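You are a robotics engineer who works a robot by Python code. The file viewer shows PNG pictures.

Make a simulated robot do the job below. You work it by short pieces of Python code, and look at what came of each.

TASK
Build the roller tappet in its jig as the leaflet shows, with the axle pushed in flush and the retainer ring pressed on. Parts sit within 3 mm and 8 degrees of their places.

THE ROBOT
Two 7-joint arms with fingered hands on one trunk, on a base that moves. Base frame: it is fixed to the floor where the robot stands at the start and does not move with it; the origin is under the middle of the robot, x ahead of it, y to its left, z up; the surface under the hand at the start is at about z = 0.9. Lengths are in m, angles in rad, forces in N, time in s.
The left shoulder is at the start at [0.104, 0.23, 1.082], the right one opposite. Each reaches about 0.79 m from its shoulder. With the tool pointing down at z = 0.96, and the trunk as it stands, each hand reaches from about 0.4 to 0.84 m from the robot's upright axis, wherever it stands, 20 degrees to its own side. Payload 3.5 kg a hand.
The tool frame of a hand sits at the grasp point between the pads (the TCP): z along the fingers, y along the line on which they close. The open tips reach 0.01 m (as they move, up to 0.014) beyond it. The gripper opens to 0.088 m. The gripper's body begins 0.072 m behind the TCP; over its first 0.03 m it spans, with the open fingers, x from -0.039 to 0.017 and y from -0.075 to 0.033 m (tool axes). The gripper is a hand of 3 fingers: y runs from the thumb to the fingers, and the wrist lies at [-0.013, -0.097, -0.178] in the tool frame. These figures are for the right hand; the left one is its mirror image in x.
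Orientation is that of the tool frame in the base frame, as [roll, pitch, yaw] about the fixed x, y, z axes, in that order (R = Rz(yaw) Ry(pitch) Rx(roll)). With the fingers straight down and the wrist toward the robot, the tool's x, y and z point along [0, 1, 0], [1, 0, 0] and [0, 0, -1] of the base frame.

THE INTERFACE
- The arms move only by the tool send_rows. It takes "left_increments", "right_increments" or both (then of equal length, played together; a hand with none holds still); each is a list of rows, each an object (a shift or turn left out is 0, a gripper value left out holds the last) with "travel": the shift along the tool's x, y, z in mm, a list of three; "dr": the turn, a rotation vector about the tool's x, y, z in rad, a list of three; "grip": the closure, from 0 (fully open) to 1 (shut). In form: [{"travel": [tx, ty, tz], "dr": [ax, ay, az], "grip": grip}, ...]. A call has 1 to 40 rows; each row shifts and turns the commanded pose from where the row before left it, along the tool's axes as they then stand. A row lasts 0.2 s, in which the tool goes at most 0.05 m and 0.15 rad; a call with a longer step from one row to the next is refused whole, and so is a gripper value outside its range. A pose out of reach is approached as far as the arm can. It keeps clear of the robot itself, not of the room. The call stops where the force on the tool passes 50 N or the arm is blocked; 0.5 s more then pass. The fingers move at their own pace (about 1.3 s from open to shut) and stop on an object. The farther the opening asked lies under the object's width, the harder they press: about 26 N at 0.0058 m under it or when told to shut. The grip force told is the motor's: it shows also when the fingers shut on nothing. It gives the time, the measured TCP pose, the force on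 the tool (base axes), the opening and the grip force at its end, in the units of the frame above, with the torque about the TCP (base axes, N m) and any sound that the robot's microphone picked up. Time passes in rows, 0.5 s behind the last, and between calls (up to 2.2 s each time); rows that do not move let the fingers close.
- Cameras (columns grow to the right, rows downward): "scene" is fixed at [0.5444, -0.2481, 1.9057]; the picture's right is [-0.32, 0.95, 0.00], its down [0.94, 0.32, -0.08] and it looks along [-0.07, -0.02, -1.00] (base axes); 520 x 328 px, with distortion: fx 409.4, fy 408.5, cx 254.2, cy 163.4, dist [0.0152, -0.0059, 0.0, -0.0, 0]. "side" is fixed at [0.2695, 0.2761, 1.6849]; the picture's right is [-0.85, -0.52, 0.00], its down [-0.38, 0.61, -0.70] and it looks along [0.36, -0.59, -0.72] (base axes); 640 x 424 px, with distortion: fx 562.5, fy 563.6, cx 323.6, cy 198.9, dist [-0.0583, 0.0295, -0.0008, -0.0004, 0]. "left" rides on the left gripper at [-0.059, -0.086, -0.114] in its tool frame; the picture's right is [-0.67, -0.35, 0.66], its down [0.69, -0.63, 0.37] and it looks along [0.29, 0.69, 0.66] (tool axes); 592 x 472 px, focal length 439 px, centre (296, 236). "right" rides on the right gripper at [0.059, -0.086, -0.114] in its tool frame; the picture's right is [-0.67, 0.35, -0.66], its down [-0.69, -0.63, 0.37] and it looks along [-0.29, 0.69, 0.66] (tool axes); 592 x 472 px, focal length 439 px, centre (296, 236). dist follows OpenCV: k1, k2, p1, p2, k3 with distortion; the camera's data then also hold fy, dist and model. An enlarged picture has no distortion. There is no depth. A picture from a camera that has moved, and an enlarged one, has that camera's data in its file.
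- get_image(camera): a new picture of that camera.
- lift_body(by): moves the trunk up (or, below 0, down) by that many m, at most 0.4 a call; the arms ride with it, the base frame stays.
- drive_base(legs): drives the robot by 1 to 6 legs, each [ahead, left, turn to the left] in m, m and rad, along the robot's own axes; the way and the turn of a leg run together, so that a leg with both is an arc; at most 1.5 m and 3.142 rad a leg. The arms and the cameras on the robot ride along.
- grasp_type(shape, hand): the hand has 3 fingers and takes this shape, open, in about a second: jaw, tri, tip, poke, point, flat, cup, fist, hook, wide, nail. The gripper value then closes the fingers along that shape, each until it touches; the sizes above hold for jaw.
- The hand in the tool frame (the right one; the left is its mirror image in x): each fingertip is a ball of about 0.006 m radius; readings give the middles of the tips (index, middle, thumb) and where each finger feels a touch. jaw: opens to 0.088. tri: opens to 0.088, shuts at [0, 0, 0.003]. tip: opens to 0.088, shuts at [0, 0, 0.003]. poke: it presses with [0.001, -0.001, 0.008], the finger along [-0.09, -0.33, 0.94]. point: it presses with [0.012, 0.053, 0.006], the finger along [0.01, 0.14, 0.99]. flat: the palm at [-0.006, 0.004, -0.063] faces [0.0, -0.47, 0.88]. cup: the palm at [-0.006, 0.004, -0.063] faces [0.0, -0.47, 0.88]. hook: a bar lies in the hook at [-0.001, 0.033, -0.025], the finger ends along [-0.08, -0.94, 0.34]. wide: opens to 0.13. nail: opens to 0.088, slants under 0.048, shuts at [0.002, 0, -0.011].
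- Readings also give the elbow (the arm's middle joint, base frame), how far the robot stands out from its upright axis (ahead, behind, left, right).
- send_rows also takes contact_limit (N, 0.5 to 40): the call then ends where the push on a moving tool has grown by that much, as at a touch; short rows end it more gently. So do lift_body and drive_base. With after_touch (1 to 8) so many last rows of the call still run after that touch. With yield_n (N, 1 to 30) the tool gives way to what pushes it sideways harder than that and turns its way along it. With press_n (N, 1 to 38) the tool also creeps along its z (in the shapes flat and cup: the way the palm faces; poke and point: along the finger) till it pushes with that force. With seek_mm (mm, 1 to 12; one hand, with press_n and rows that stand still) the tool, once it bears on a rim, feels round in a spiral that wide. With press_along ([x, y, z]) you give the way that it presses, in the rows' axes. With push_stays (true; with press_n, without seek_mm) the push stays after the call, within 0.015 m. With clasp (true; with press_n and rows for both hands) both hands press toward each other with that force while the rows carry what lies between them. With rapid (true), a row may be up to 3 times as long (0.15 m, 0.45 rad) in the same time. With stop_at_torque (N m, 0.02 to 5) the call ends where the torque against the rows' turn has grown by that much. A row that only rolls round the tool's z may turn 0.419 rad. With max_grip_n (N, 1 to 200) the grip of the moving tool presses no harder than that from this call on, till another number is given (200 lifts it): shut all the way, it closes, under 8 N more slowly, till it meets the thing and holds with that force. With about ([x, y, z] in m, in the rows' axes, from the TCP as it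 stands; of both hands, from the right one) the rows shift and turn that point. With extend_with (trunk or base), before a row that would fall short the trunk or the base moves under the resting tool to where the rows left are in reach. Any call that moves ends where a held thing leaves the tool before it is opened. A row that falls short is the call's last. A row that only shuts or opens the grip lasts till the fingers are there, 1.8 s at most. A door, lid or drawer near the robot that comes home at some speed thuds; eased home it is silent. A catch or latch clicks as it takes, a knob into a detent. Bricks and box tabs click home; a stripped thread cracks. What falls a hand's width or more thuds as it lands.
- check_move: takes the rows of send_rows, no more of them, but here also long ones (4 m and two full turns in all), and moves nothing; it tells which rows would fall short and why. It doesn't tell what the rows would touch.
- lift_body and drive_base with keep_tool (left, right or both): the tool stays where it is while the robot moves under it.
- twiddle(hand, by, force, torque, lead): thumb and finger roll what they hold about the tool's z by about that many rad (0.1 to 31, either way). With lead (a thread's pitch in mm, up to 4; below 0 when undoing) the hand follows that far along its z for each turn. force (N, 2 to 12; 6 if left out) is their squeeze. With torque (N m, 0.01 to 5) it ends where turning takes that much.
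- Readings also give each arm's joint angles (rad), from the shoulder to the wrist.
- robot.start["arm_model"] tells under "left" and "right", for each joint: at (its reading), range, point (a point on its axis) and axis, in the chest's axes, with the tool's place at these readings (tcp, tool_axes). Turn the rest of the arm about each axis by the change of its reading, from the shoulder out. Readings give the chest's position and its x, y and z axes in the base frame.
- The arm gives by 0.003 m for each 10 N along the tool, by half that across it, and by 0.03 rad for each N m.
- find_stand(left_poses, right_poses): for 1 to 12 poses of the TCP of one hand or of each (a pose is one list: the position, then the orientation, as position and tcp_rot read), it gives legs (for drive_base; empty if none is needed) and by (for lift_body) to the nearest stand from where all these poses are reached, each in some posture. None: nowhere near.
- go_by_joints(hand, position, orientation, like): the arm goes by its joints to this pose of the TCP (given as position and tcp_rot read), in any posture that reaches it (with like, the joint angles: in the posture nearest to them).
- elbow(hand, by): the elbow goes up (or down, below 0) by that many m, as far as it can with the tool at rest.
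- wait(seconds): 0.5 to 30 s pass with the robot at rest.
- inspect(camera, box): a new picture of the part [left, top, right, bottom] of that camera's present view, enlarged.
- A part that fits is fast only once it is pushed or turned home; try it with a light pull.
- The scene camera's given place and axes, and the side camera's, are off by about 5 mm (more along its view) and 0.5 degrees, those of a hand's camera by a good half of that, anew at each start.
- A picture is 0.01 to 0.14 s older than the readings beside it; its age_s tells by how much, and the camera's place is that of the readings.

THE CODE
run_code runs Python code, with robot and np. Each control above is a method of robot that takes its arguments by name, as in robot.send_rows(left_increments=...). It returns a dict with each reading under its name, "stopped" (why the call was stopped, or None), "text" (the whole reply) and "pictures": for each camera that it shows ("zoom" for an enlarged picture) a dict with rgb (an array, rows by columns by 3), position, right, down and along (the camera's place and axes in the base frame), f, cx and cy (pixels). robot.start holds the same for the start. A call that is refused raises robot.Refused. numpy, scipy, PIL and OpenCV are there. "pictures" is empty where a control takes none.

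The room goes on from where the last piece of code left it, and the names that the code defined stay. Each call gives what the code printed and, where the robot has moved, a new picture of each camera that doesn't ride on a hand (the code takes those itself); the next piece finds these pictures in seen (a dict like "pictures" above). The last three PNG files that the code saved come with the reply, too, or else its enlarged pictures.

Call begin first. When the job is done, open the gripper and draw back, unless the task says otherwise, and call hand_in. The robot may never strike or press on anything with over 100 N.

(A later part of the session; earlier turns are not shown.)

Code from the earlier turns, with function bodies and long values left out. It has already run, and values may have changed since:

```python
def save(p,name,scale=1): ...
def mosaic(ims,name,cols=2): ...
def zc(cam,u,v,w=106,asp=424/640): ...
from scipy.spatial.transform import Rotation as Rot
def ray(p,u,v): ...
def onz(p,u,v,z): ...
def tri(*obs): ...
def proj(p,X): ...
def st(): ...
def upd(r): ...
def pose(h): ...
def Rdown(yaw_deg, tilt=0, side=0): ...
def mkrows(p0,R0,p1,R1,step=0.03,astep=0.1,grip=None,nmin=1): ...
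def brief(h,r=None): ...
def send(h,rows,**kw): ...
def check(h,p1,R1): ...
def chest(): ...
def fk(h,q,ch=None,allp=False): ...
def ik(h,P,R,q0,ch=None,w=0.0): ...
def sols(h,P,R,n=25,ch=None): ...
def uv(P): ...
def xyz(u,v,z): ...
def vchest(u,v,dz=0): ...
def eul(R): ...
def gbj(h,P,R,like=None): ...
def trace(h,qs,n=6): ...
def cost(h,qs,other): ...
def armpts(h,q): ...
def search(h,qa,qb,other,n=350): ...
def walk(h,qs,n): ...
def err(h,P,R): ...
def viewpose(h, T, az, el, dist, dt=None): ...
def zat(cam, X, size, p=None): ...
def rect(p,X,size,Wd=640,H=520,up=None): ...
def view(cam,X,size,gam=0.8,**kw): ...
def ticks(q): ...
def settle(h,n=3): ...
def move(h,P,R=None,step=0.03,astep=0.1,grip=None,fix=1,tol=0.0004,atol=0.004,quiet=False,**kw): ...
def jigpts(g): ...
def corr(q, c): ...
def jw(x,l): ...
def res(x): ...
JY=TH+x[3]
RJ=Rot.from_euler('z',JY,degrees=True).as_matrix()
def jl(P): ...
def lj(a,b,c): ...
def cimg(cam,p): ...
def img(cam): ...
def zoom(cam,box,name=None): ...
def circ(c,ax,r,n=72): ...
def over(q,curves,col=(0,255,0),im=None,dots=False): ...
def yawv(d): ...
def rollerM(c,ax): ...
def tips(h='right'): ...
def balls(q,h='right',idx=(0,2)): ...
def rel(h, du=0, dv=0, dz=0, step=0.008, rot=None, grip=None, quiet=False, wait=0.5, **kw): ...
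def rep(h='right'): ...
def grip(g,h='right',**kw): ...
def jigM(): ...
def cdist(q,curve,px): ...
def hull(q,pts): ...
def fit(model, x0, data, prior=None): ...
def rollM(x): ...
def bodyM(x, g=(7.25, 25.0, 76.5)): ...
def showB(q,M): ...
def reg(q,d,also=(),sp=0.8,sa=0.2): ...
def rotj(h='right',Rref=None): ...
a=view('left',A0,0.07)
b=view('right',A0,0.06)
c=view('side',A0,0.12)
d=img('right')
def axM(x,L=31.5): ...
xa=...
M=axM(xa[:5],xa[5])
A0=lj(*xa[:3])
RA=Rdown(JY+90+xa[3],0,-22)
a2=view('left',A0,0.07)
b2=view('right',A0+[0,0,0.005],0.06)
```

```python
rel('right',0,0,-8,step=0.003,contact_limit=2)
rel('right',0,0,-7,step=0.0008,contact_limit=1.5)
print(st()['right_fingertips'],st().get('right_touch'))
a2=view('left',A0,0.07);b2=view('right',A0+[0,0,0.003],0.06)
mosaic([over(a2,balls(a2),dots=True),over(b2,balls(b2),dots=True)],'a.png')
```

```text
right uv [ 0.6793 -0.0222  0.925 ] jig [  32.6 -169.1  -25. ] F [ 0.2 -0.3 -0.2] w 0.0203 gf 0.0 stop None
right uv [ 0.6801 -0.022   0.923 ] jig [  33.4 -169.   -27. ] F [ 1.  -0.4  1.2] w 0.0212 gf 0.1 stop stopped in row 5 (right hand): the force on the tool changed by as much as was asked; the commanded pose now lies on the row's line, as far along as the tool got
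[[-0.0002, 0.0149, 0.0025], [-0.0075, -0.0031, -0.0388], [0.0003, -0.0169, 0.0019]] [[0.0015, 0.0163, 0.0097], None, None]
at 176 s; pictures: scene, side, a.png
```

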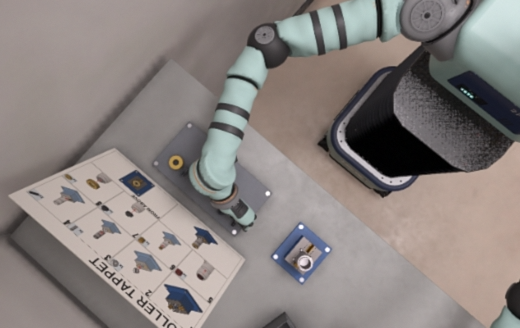

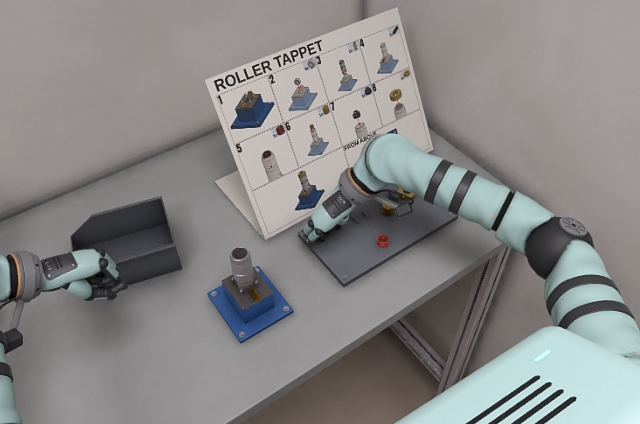

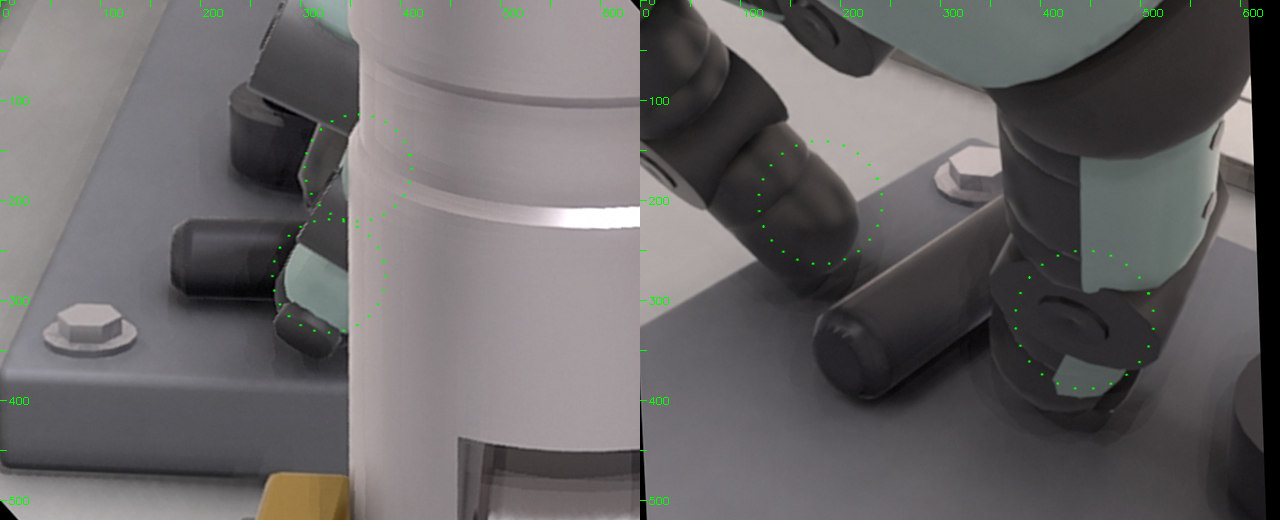

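```python
r=grip(1,max_grip_n=5);print(r['right_fingertips'],r.get('right_touch'))
b1=view('right',A0+[0,0,0.003],0.06)
rel('right',0,0,12,step=0.003)
print(st()['right_fingertips'],st().get('right_touch'))
a2=view('left',A0+[0,0,0.01],0.07);b2=view('right',A0+[0,0,0.013],0.06)
mosaic([ticks(i) for i in(b1,b2,a2)],'a.png')
```

```text
right uv [ 0.6799 -0.0205  0.9235] jig [  33.2 -167.5  -26.5] F [ 1.7 -0.1  3.6] w 0.0016 gf 5.1 stop None
[[0.0024, 0.0059, 0.0034], [-0.0069, -0.0029, -0.0439], [0.0004, -0.0088, 0.0022]] [[0.0026, 0.0055, 0.0067], None, [0.0005, -0.0043, 0.0038]]
right uv [ 0.681  -0.0225  0.9316] jig [  34.3 -169.5  -18.4] F [-0.5 -0.7 -1.1] w 0.0 gf 4.8 stop stopped in row 5 (right hand): the held thing left the tool; the commanded pose is now the measured one
[[0.0028, -0.0016, 0.0018], [-0.0071, -0.0029, -0.0485], [0.0004, -0.0059, 0.0023]] [[0.0026, 0.0055, 0.0067], None, [0.0005, -0.0043, 0.0038]]
at 179 s; pictures: scene, side, a.png
```

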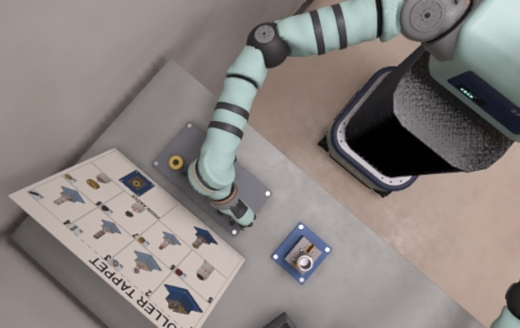

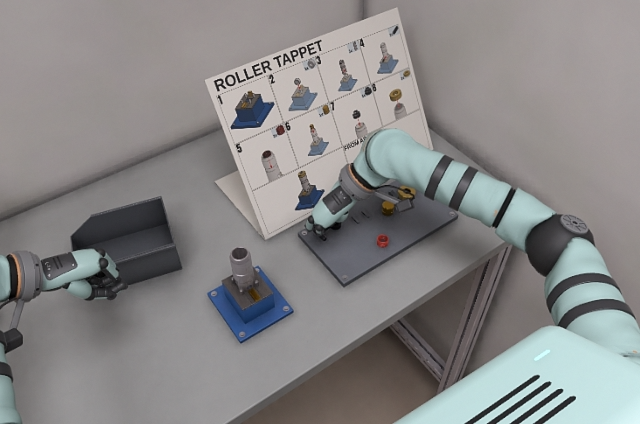

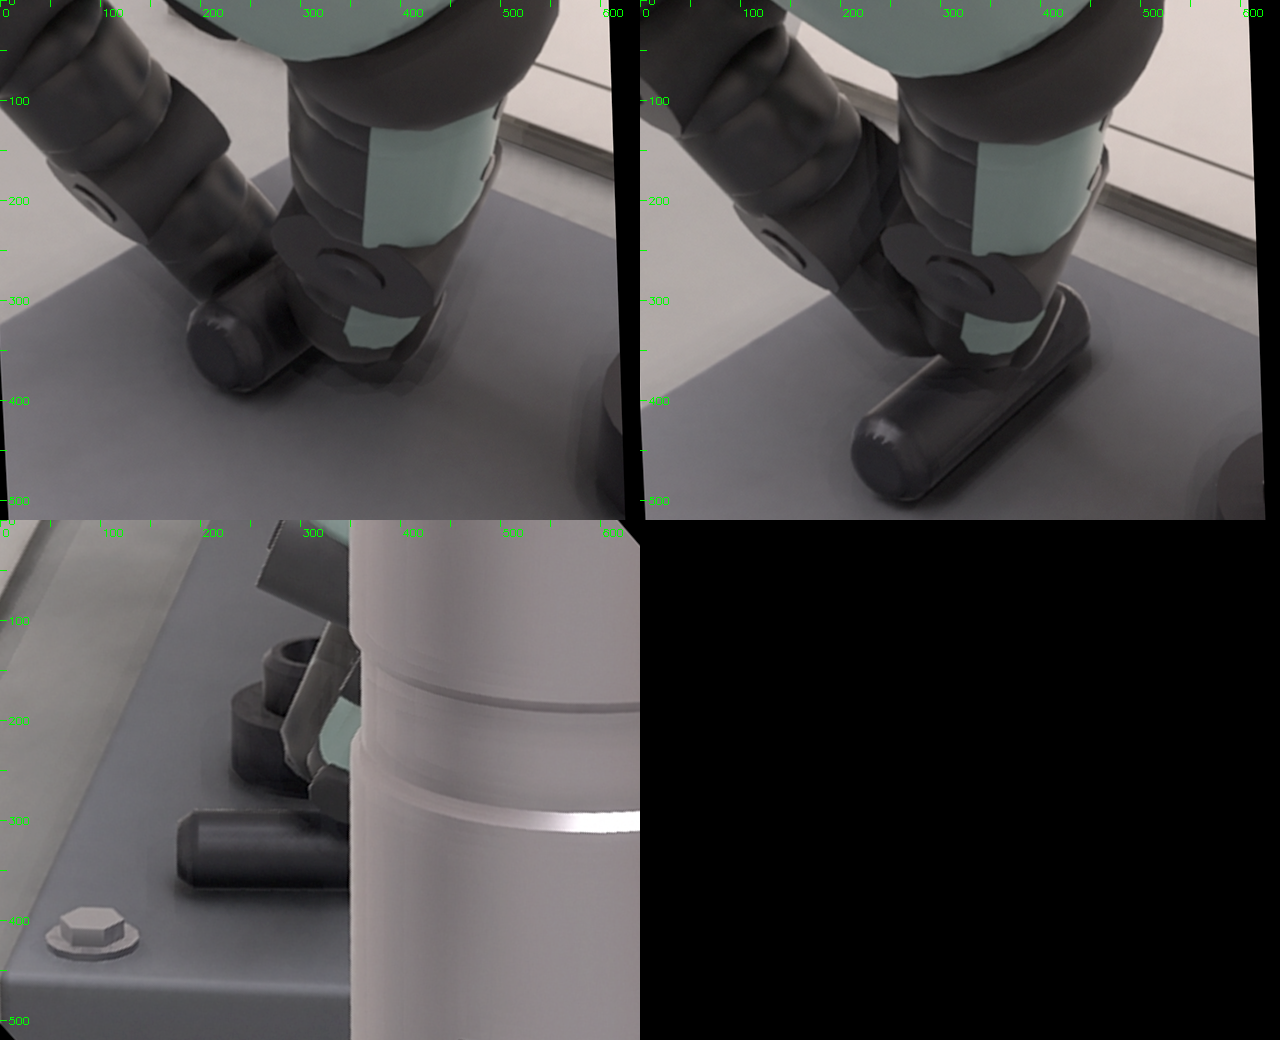

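```python
rel('right',0,0,40,step=0.01)
move('right',A0+xyz(0.01,0,0.055),Rdown(JY+90,0,-10),fix=0)
r=upd(robot.grasp_type(shape='nail',hand='right'));print(r['right_fingertips'])
ims=[]
for g in (0.6,0.78,0.9):
    r=send('right',[{'grip':g}]);print(g,r['right_grip_width'],r['right_fingertips'])
    ims.append(ticks(view('right',pose('right')[0]+[0,0,0.01],0.07)))
ims.append(ticks(view('left',pose('right')[0]+[0,0,0.04],0.13)))
mosaic(ims,'a.png')
```

```text
right uv [ 0.6809 -0.0213  0.9724] jig [  34.2 -168.3   22.4] F [-0.6  0.7  0.2] w 0.0 gf 4.6 stop None
right at [ 0.6958 -0.0217  0.9712] err mm [-2.4 -1.1  0. ] deg [-0.19  0.2   0.08] F [-0.3, -0.1, -0.2] w 0.0 gf 4.9 stop None
[[-0.0002, 0.0461, 0.0027], [-0.007, -0.0035, -0.0403], [-0.0006, -0.048, 0.0018]]
0.6 0.0345 [[0.0004, 0.0236, -0.0111], [-0.007, -0.0035, -0.0403], [0.0013, -0.0232, -0.011]]
0.78 0.0188 [[0.002, 0.014, -0.011], [-0.0081, -0.0034, -0.0405], [0.0009, -0.0156, -0.0119]]
0.9 0.0098 [[0.0027, 0.0092, -0.0111], [-0.0076, -0.0029, -0.0407], [0.0024, -0.0115, -0.0121]]
at 188 s; pictures: scene, side, a.png
```

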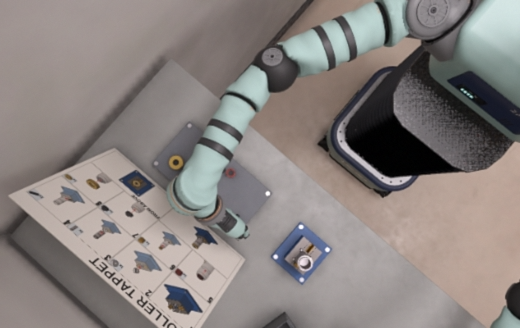

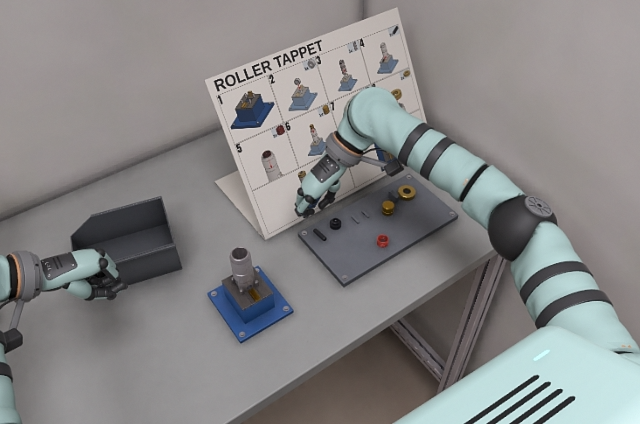

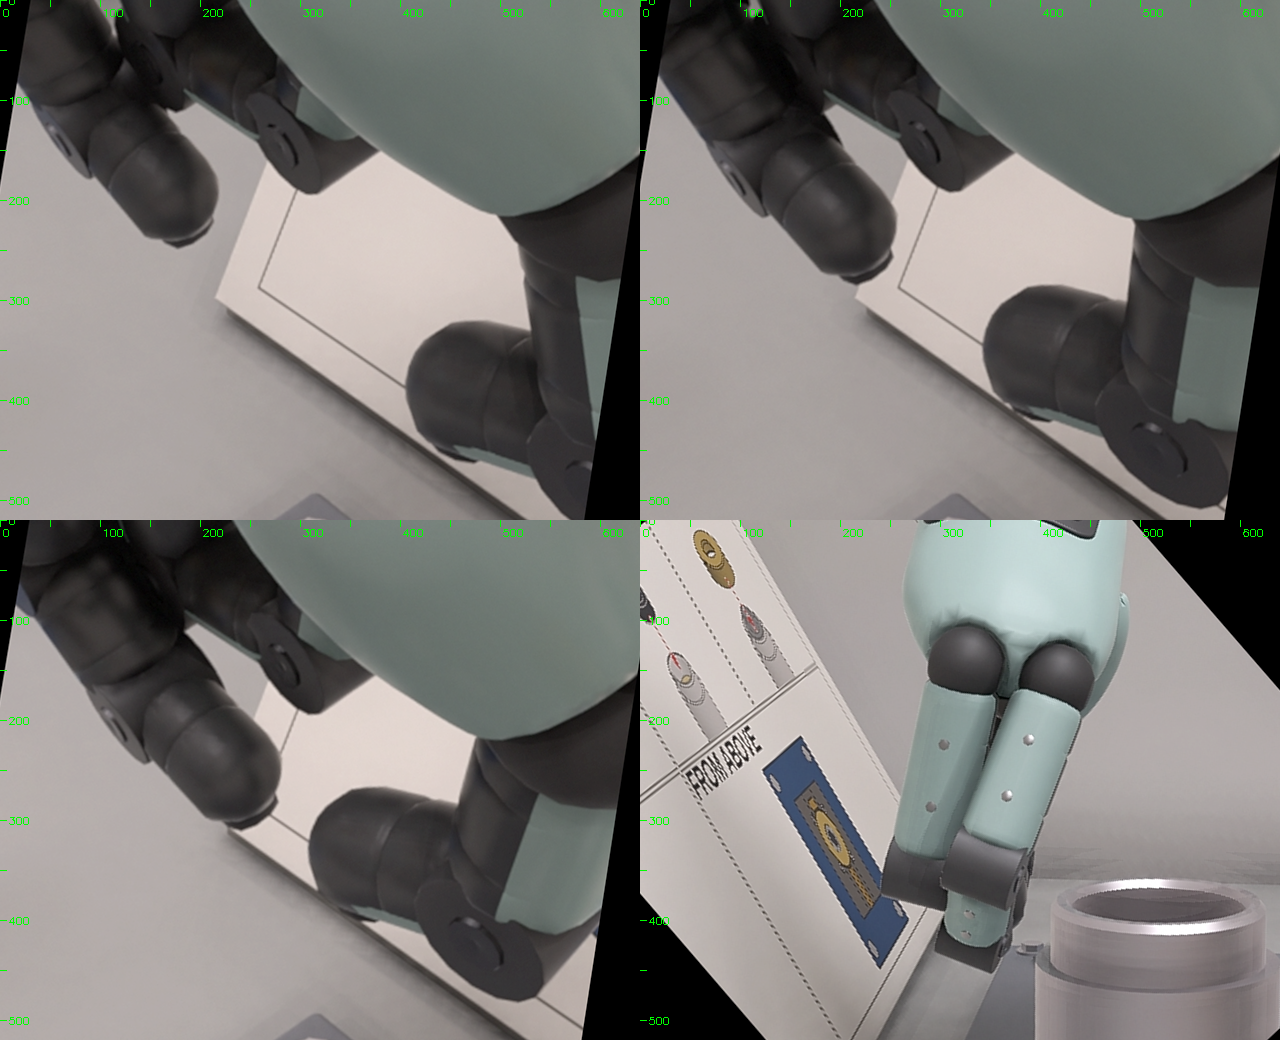

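```python
grip(0.80);print(st()['right_fingertips'])
RA=Rdown(JY+90,0,-13)
def mid(h='right'): T=tips(h); return (T[0]+T[2])/2
def tcp_for(Pm,R,off): return np.array(Pm)-R@np.array(off)
NOFF=[0.0015,-0.001,-0.0115]
move('right',tcp_for(xyz(0.680,-0.0215,0.937),RA,NOFF),RA,fix=0,step=0.01)
print(uv(mid()))
b=view('right',xyz(0.685,-0.035,0.92),0.08);c=view('side',xyz(0.685,-0.035,0.92),0.12);a=view('left',A0,0.07);d=view('scene',xyz(0.685,-0.035,0.92),0.14)
mosaic([ticks(i) for i in(a,b,c,d)],'a.png')
```

```text
right uv [ 0.6959 -0.0217  0.9712] jig [  49.2 -168.5   21.2] F [0.6 0.4 0.7] w 0.0164 gf 0.0 stop None
[[0.0019, 0.0147, -0.0101], [-0.007, -0.0029, -0.0387], [0.0021, -0.0147, -0.0119]]
right at [ 0.6815 -0.0227  0.9245] err mm [2.5 2.1 1.6] deg [ 0.06 -0.39  0.13] F [-1.4, 0.3, 0.2] w 0.0175 gf 0.0 stop None
[ 0.6771 -0.0226  0.9347]
at 191 s; pictures: scene, side, a.png
```

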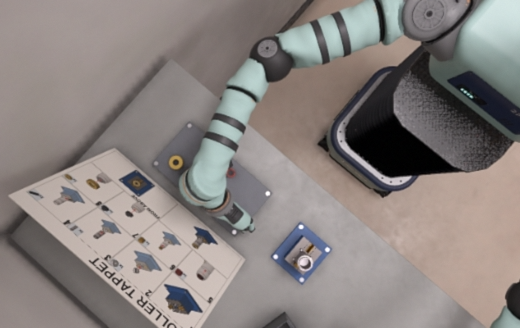

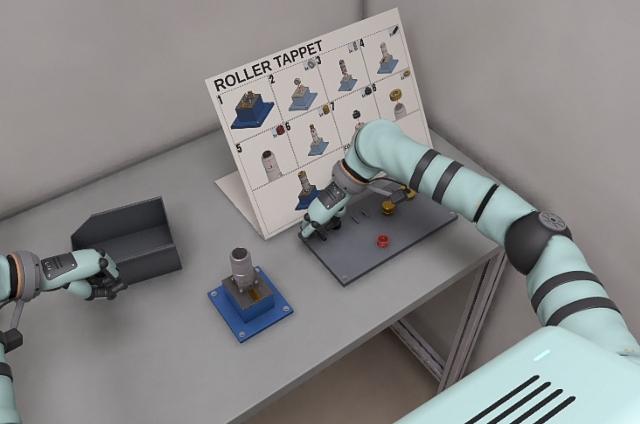

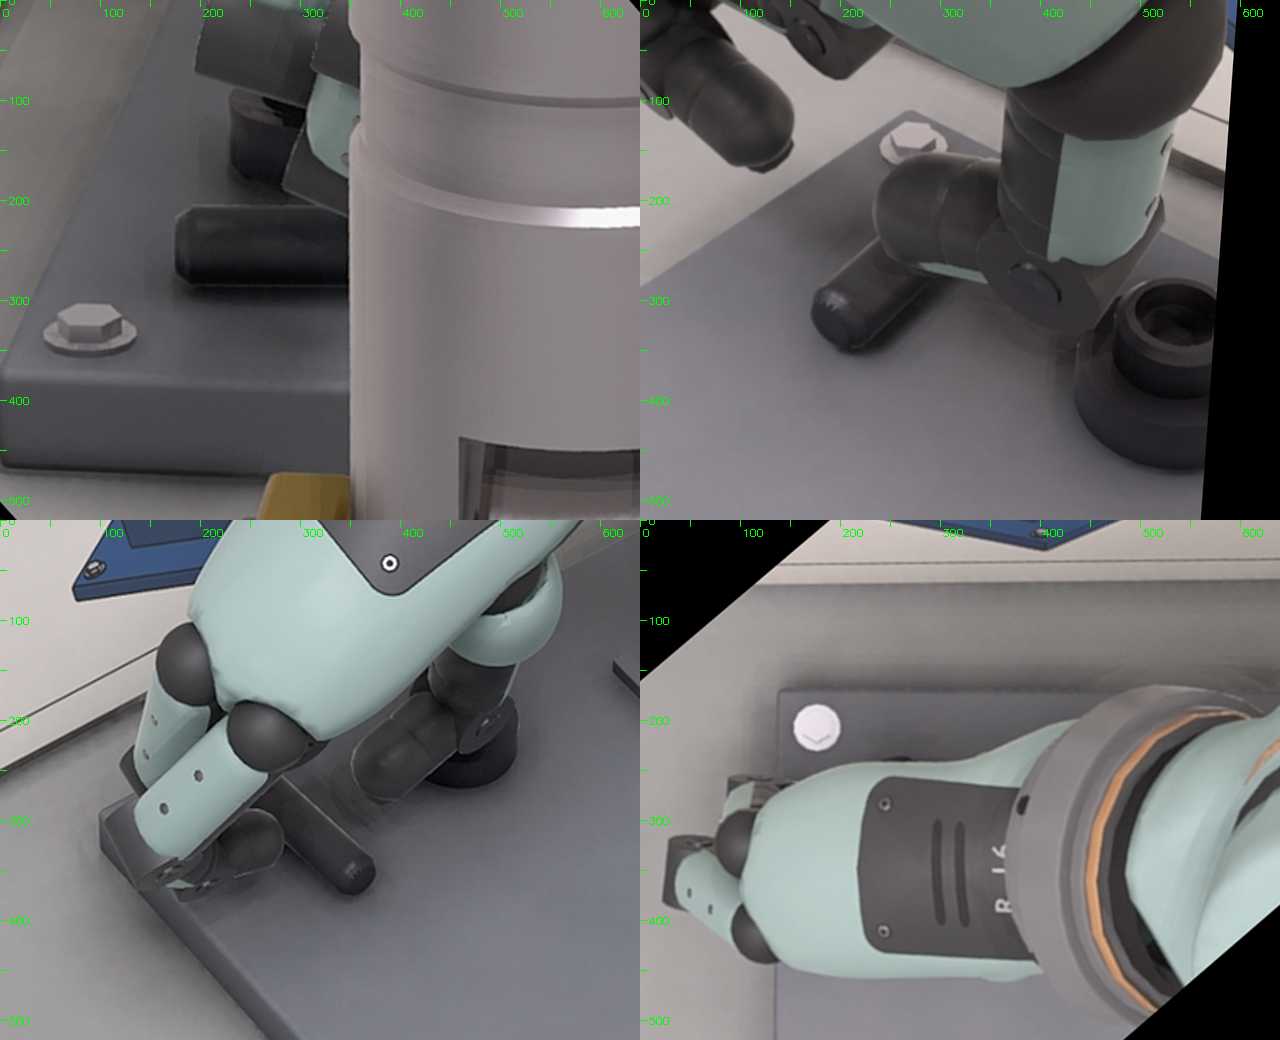

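```python
def shiftcam(q,X,px):
    # translate the camera so that X projects to px
    o,d=ray(q,*px);n=dict(q);v=np.array(X)-o;n['position']=o+(v-d*(v@d));return n
An=onz(b,189,320,0.9165);print('axle near end',uv(An))
c2=shiftcam(c,An,(358,359))
print('seat top',uv(onz(b,535,315,0.9268)))
for n,pb,pc in [('heel disc',(397,283),(487,205)),('thumb tip',(288,207),(385,250)),('index tip',(110,122),(255,321))]:
    X,e=tri((b,*pb),(c2,*pc));print(n,uv(X),e)
print([uv(t) for t in tips()])
print('axle side',uv(onz(c2,280,275,0.9165)),uv(onz(a,176,245,0.9165)))
```

```text
axle near end [ 0.6694 -0.027   0.9165]
seat top [ 0.6872 -0.0639  0.9268]
heel disc [ 0.67   -0.0568  0.9397] [0.0003 0.0003]
thumb tip [ 0.6757 -0.0375  0.9352] [0.0006 0.0006]
index tip [ 0.6763 -0.0086  0.9338] [0.0001 0.0001]
[array([ 0.6775, -0.0079,  0.9338]), array([ 0.6799, -0.0256,  0.9638]), array([ 0.6768, -0.0373,  0.9356])]
axle side [ 0.6947 -0.0274  0.9165] [ 0.6996 -0.0251  0.9165]
at 191 s; pictures: none, as the robot has not moved
```

```python
rel('right',0,0,30,step=0.01)
r=upd(robot.grasp_type(shape='tip',hand='right'));grip(0.79)
RA2=Rdown(JY+90,0,-15)
move('right',xyz(0.681,-0.026,0.935),RA2,fix=0,step=0.01)
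p=uv(pose('right')[0]);rel('right',(0.681-p[0])*1000,(-0.0258-p[1])*1000,-7,step=0.003,contact_limit=2)
rel('right',0,0,-8,step=0.0008,contact_limit=1.5)
print(st().get('right_touch'))
b=view('right',xyz(0.685,-0.035,0.92),0.08);save(ticks(b),'a.png')
```

```text
right uv [ 0.6806 -0.022   0.9552] jig [  33.9 -169.     5.2] F [-0.6 -0.1 -0.3] w 0.0175 gf 0.0 stop None
right uv [ 0.6807 -0.022   0.9549] jig [  34.  -169.     4.9] F [-0.8 -0.2 -0.8] w 0.017 gf 0.1 stop None
right at [ 0.6816 -0.0274  0.9336] err mm [-0.6  1.4  1.4] deg [0.05 0.01 0.08] F [-0.3, -0.2, -0.6] w 0.018 gf 0.0 stop None
right uv [ 0.6803 -0.025   0.9271] jig [  33.6 -171.9  -22.9] F [ 0.4 -0.9 -0.3] w 0.018 gf 0.1 stop None
right uv [ 0.6819 -0.0251  0.9234] jig [  35.3 -172.   -26.6] F [-0.3 -0.7  1.7] w 0.0207 gf 0.0 stop stopped in row 11 (right hand): the force on the tool changed by as much as was asked; the commanded pose now lies on the row's line, as far along as the tool got
[[0.003, 0.0157, 0.01], None, None]
at 202 s; pictures: scene, side, a.png
```

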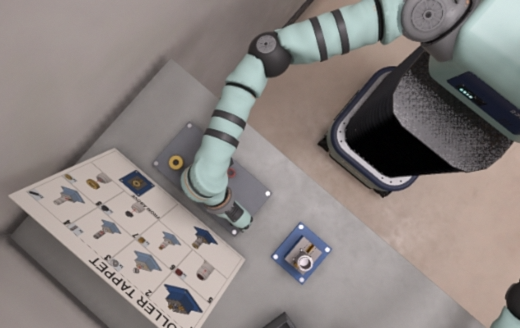

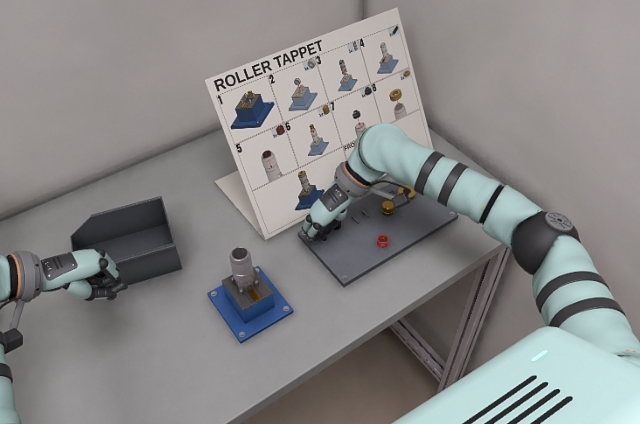

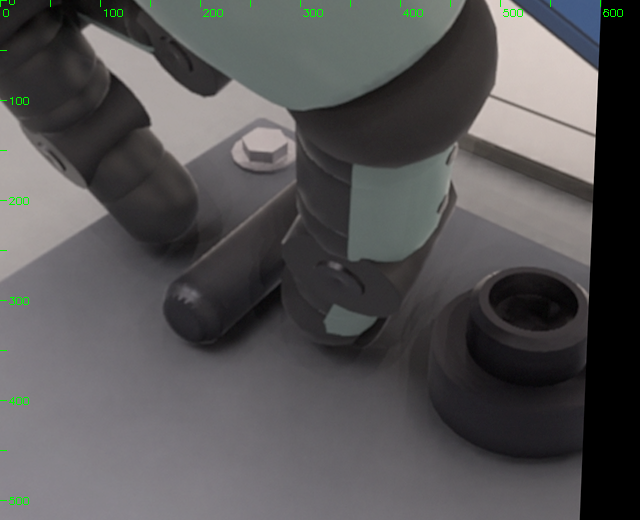

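```python
r=grip(1,max_grip_n=3);print(r['right_fingertips'],r.get('right_touch'))
b0=view('right',mid(),0.07)
rel('right',-28,0,0,step=0.003,contact_limit=6)
print(st()['right_fingertips'],st().get('right_touch'))
b=view('right',mid(),0.07);mosaic([ticks(b0),ticks(b)],'a.png')
```

```text
right uv [ 0.6814 -0.0248  0.9238] jig [  34.8 -171.8  -26.2] F [-0.4  0.   0.6] w 0.0057 gf 2.8 stop None
[[0.0004, 0.0064, 0.0027], [-0.0068, -0.0035, -0.0408], [0.0001, -0.0105, 0.0021]] [[0.0013, 0.003, 0.0051], None, [0.0006, -0.0042, 0.0041]]
right uv [ 0.6525 -0.0255  0.9231] jig [   5.8 -172.7  -26.9] F [0.2 0.5 2.9] w 0.0041 gf 3.6 stop None
[[0.0004, 0.0064, 0.0027], [-0.0071, -0.0031, -0.0447], [-0.0001, -0.0095, 0.0023]] [[0.0015, 0.0034, 0.0055], None, [0.002, -0.0044, 0.0044]]
at 206 s; pictures: scene, side, a.png
```

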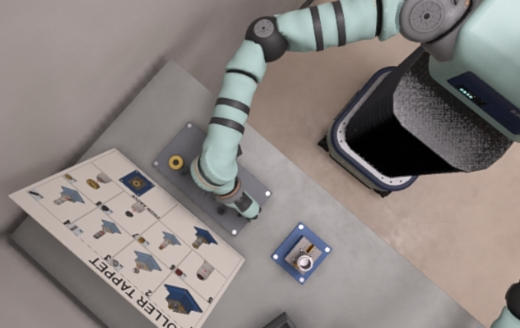

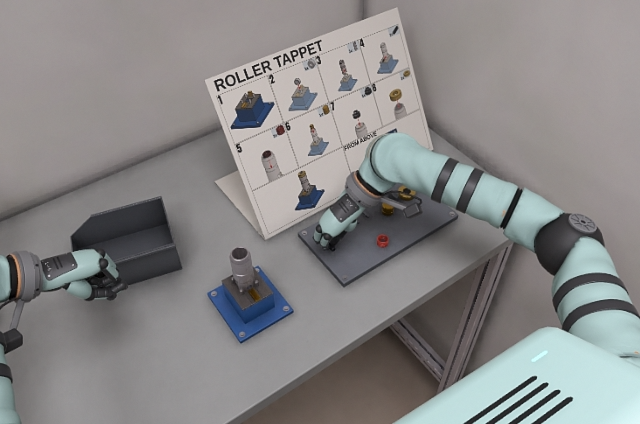

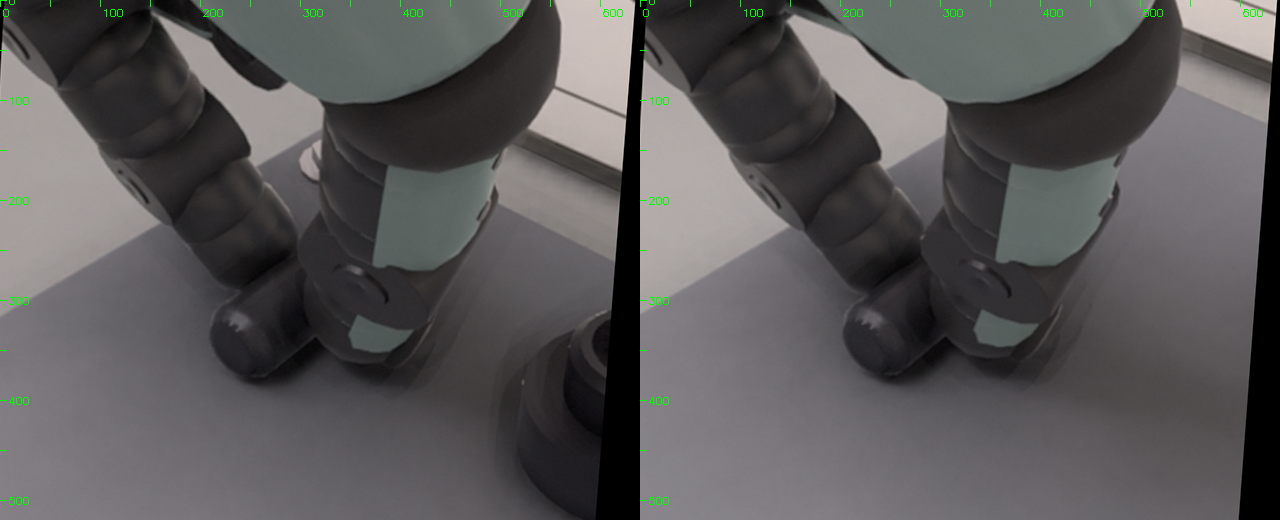

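```python
grip(0.78)
rel('right',0,0,35,step=0.007)
r=upd(robot.grasp_type(shape='nail',hand='right'));grip(0.77)
RA=Rdown(JY+90,0,-10)
b=view('right',xyz(0.656,-0.027,0.9165),0.06);save(ticks(b),'a.png')
c=view('side',xyz(0.656,-0.027,0.9165),0.12);save(ticks(c),'b.png')
```

```text
right uv [ 0.6524 -0.0249  0.923 ] jig [   5.8 -172.1  -27. ] F [0.8 0.6 0.4] w 0.0206 gf 0.0 stop None
right uv [ 0.6524 -0.0256  0.958 ] jig [   5.7 -172.8    8. ] F [ 0.   0.2 -0.4] w 0.0193 gf 0.1 stop None
right uv [ 0.6524 -0.0256  0.9579] jig [   5.7 -172.8    7.9] F [-0.3  0.2 -0.4] w 0.02 gf 0.1 stop None
at 213 s; pictures: scene, side, a.png, b.png
```

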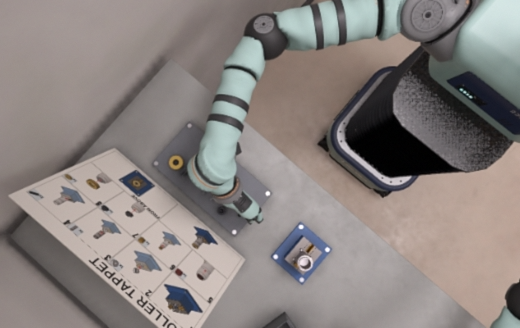

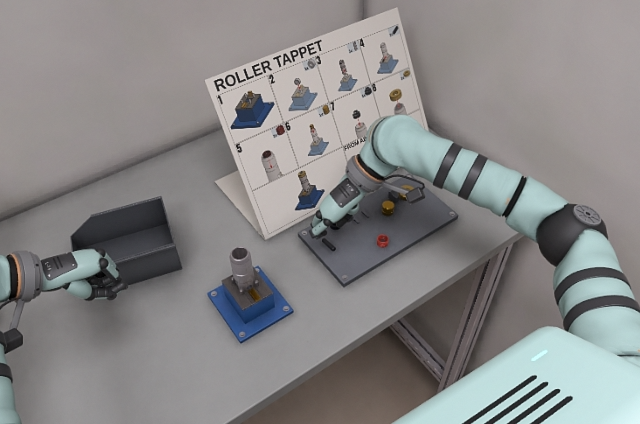

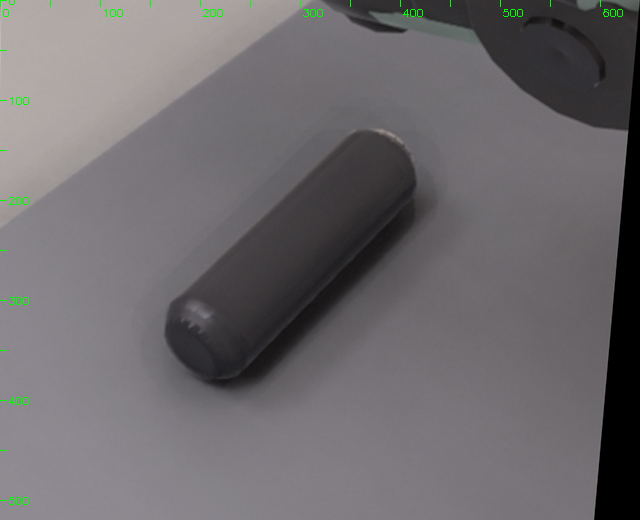

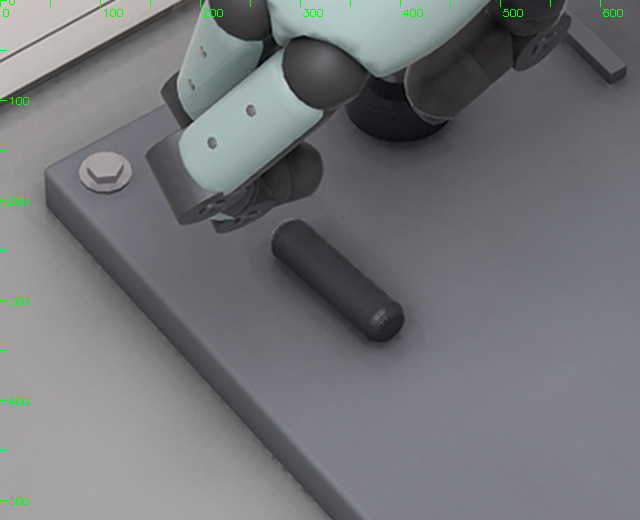

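```python
def axM(x,L=31.2,r=4.45):
    c=lj(*x[:3]);a_=RJ@Rot.from_euler('zy',x[3:5],degrees=True).apply([1,0,0]);h=L/2000
    cs=[circ(c+a_*s*(h-0.0017),a_,r/1000,32) for s in(-1,1)]+[circ(c+a_*s*h,a_,r/1000-0.0014,32) for s in(-1,1)]
    return {'sil*':np.vstack(cs),'near':[c-a_*h],'far':[c+a_*h],'nc':cs[2]}
xa=fit(axM,[8,-172,-33.3,0,0],[(b,'near',[(191,348)]),(b,'sil*',[(190,285),(335,141),(255,360),(405,204),(400,140),(365,128),(215,380),(165,330)])],prior=[5,5,0.1,5,0.1])
A0=lj(*xa[:3]);print(uv(A0))
RA=Rdown(JY+90+xa[3],0,-10)
move('right',tcp_for(A0+RJ@np.array([-0.0005,0,0.02]),RA,NOFF),RA,fix=0,step=0.008)
e=RJ.T@(A0-mid())*1000;print(e)
rel('right',e[0]-0.5,e[1],e[2]+7,step=0.003,contact_limit=2)
print(uv(mid()))
b=view('right',A0,0.07);c=view('side',A0,0.12);mosaic([ticks(b),ticks(c)],'a.png')
```

```text
fit [   8.79 -171.51  -33.34    5.39    0.07] res [ 0.1  4.4  0.4 -2.  -1.8 -1.1  1.5  1.8 -1.2  0.2  0.2  0.1 -0.4  1.1  0.7]
[ 0.6555 -0.0243  0.9166]
right at [ 0.6586 -0.022   0.9246] err mm [-0.2 -1.1  1. ] deg [ 0.06  0.49 -0.15] F [0.5, -0.7, -0.8] w 0.0208 gf 0.2 stop None
[  0.3661  -1.3929 -19.1614]
right uv [ 0.6596 -0.0234  0.9123] jig [  12.9 -170.5  -37.7] F [0.6 0.6 0.1] w 0.0208 gf 0.1 stop None
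[ 0.6561 -0.0244  0.9235]
at 217 s; pictures: scene, side, a.png
```

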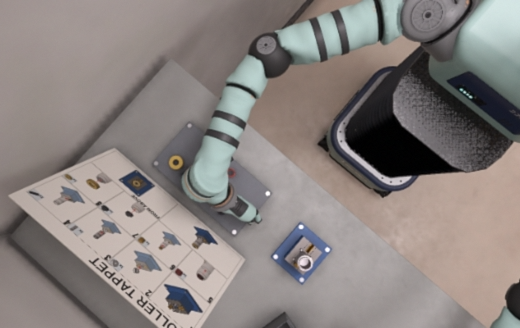

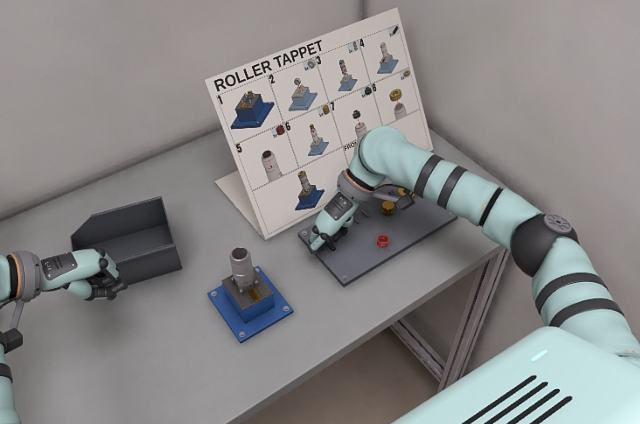

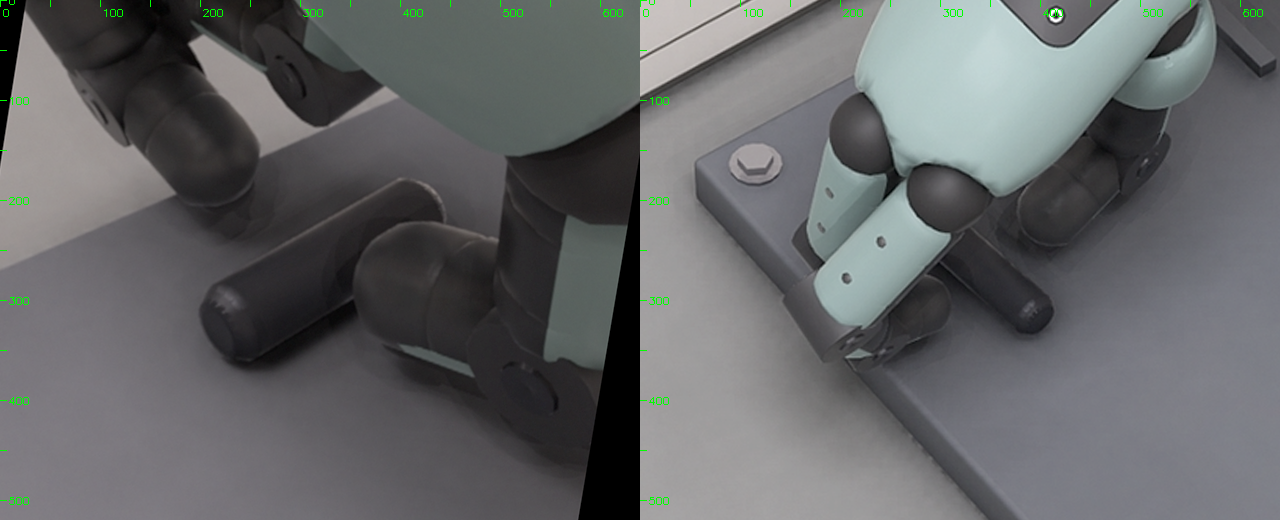

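```python
def down(h='right'): return (pose(h)[1].T@np.array([0,0,-1.])).tolist()
r=send('right',[{'travel':[0,0,0]}]*6,press_n=3,press_along=down());rep();print(r['right_fingertips'],r.get('right_touch'),uv(mid()))
r=send('right',[{'grip':1}],press_n=3,press_along=down(),max_grip_n=5);rep();print(r['right_fingertips'],r.get('right_touch'),uv(mid()))
b0=view('right',A0,0.06)
rel('right',0,0,16,step=0.008)
print(st()['right_fingertips'],st().get('right_touch'))
b=view('right',mid(),0.06);c=view('side',mid(),0.12);mosaic([ticks(b0),ticks(b),ticks(c)],'a.png')
```

```text
right uv [ 0.6584 -0.0228  0.907 ] jig [  11.7 -170.   -43. ] F [0.2 0.2 3.9] w 0.0215 gf 0.1 stop None
[[0.0008, 0.0158, -0.0112], [-0.0071, -0.003, -0.0392], [0.0021, -0.0171, -0.0121]] [[0.0052, 0.0122, -0.005], None, None] [ 0.6549 -0.0238  0.9182]
right uv [ 0.6584 -0.0229  0.907 ] jig [  11.7 -170.1  -43. ] F [0.  0.4 0.6] w 0.0063 gf 5.1 stop None
[[0.0033, 0.007, -0.0114], [-0.0067, -0.0033, -0.0412], [0.0024, -0.0105, -0.0121]] [[0.0044, 0.0032, -0.0083], None, [0.0019, -0.0064, -0.0114]] [ 0.6537 -0.0251  0.918 ]
right uv [ 0.6592 -0.0242  0.9219] jig [  12.5 -171.4  -28.1] F [ 0.5 -0.5 -0.7] w 0.0053 gf 3.0 stop None
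[[0.0033, 0.007, -0.0114], [-0.0074, -0.0028, -0.0461], [0.0024, -0.0105, -0.0121]] [[0.0031, 0.0018, -0.0105], None, [0.002, -0.005, -0.0098]]
at 221 s; pictures: scene, side, a.png
```

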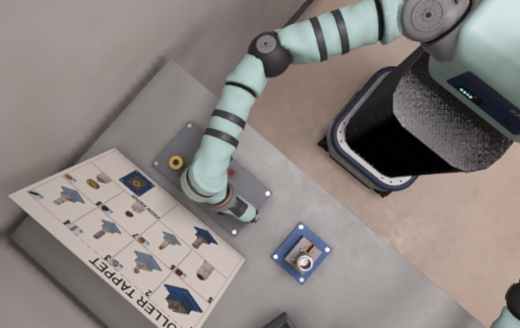

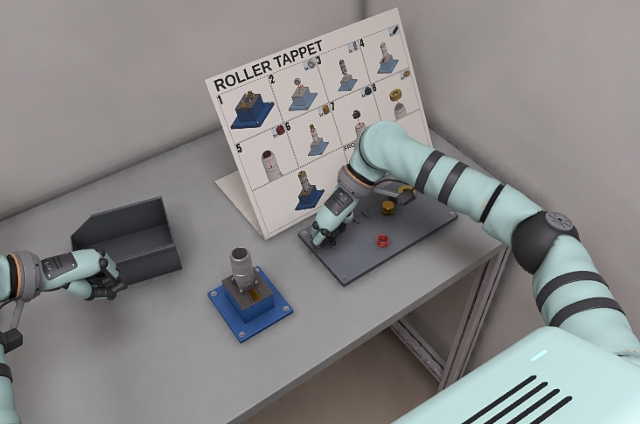

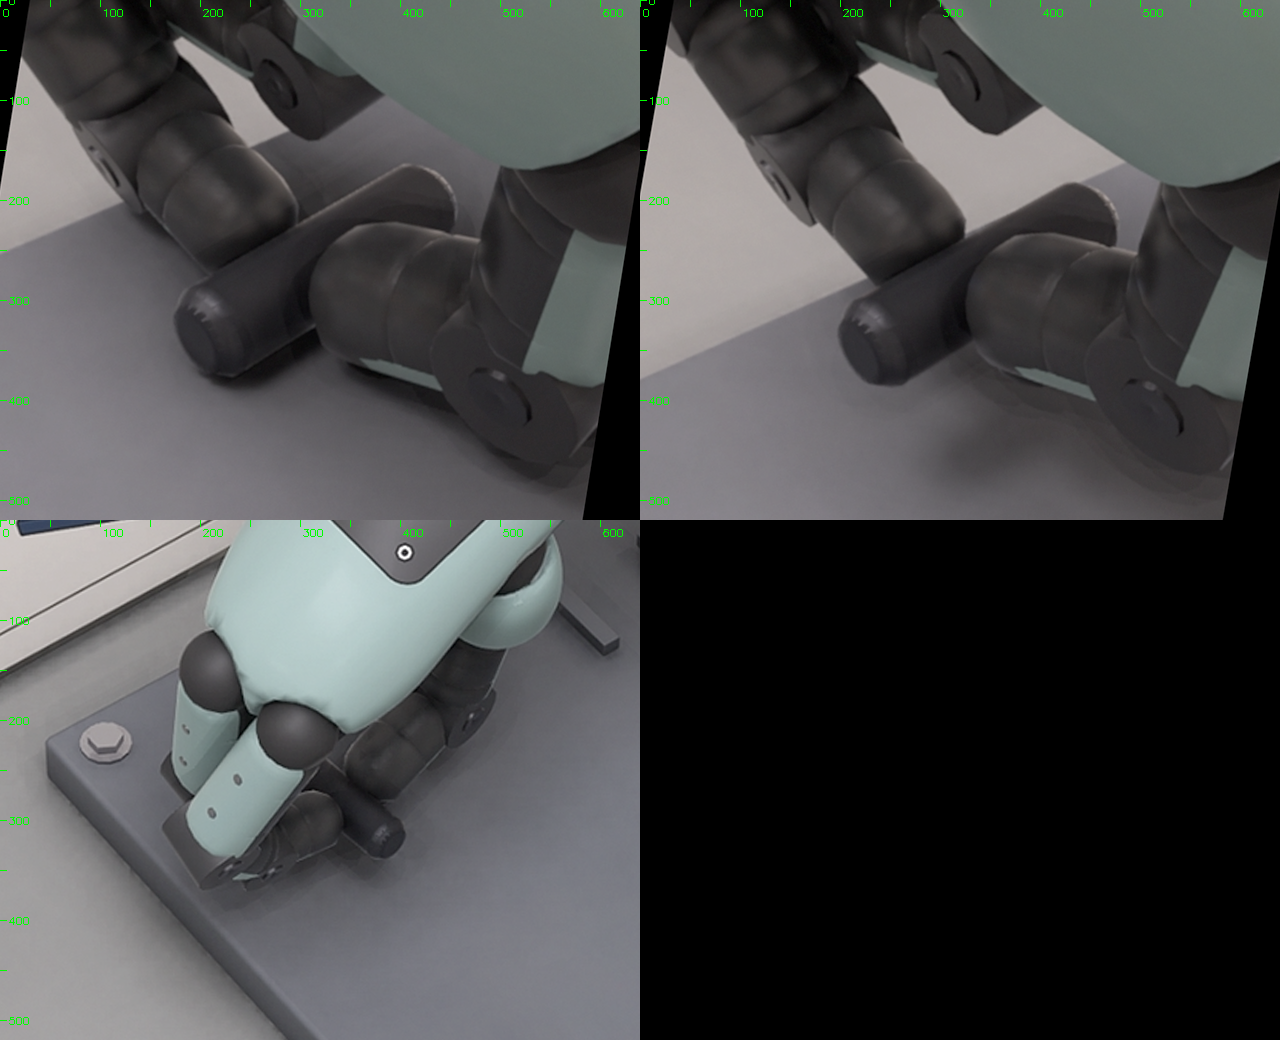

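```python
RA=Rdown(JY+90,0,-10)
AOFF=[0.0025,-0.0017,-0.0105]
move('right',tcp_for(lj(-20,-170,40),RA,AOFF),RA,fix=0,step=0.015,quiet=True)
move('right',tcp_for(lj(-55,-60,35),RA,AOFF),RA,fix=0,step=0.02,quiet=True)
move('right',tcp_for(lj(-45,0,25),RA,AOFF),RA,fix=0,step=0.012)
p,R=pose('right');e=np.array([-37,0,16])-jl(p+R@AOFF)
rel('right',*e,step=0.003,contact_limit=2)
print(st()['right_fingertips'],st().get('right_touch'))
a=view('left',lj(-30,0,20),0.085);b=view('right',lj(-30,0,10),0.06);c=view('side',lj(-30,0,10),0.12);d=view('left',lj(-25,0,50),0.14)
mosaic([ticks(i) for i in(a,b,c,d)],'a.png')
```

```text
right at [0.6069 0.1482 0.9647] err mm [0.5 1.  0.4] deg [-0.17  0.37 -0.09] F [0.7, 0.2, -0.2] w 0.0053 gf 3.0 stop None
right uv [0.6154 0.1493 0.9575] jig [-32.7   1.8   7.5] F [0.2 1.  0.9] w 0.0053 gf 2.7 stop None
[[0.0033, 0.007, -0.0114], [-0.0074, -0.0028, -0.0461], [0.0024, -0.0105, -0.0121]] [[0.0032, 0.0018, -0.0098], None, [0.0019, -0.0057, -0.01]]
at 230 s; pictures: scene, side, a.png
```

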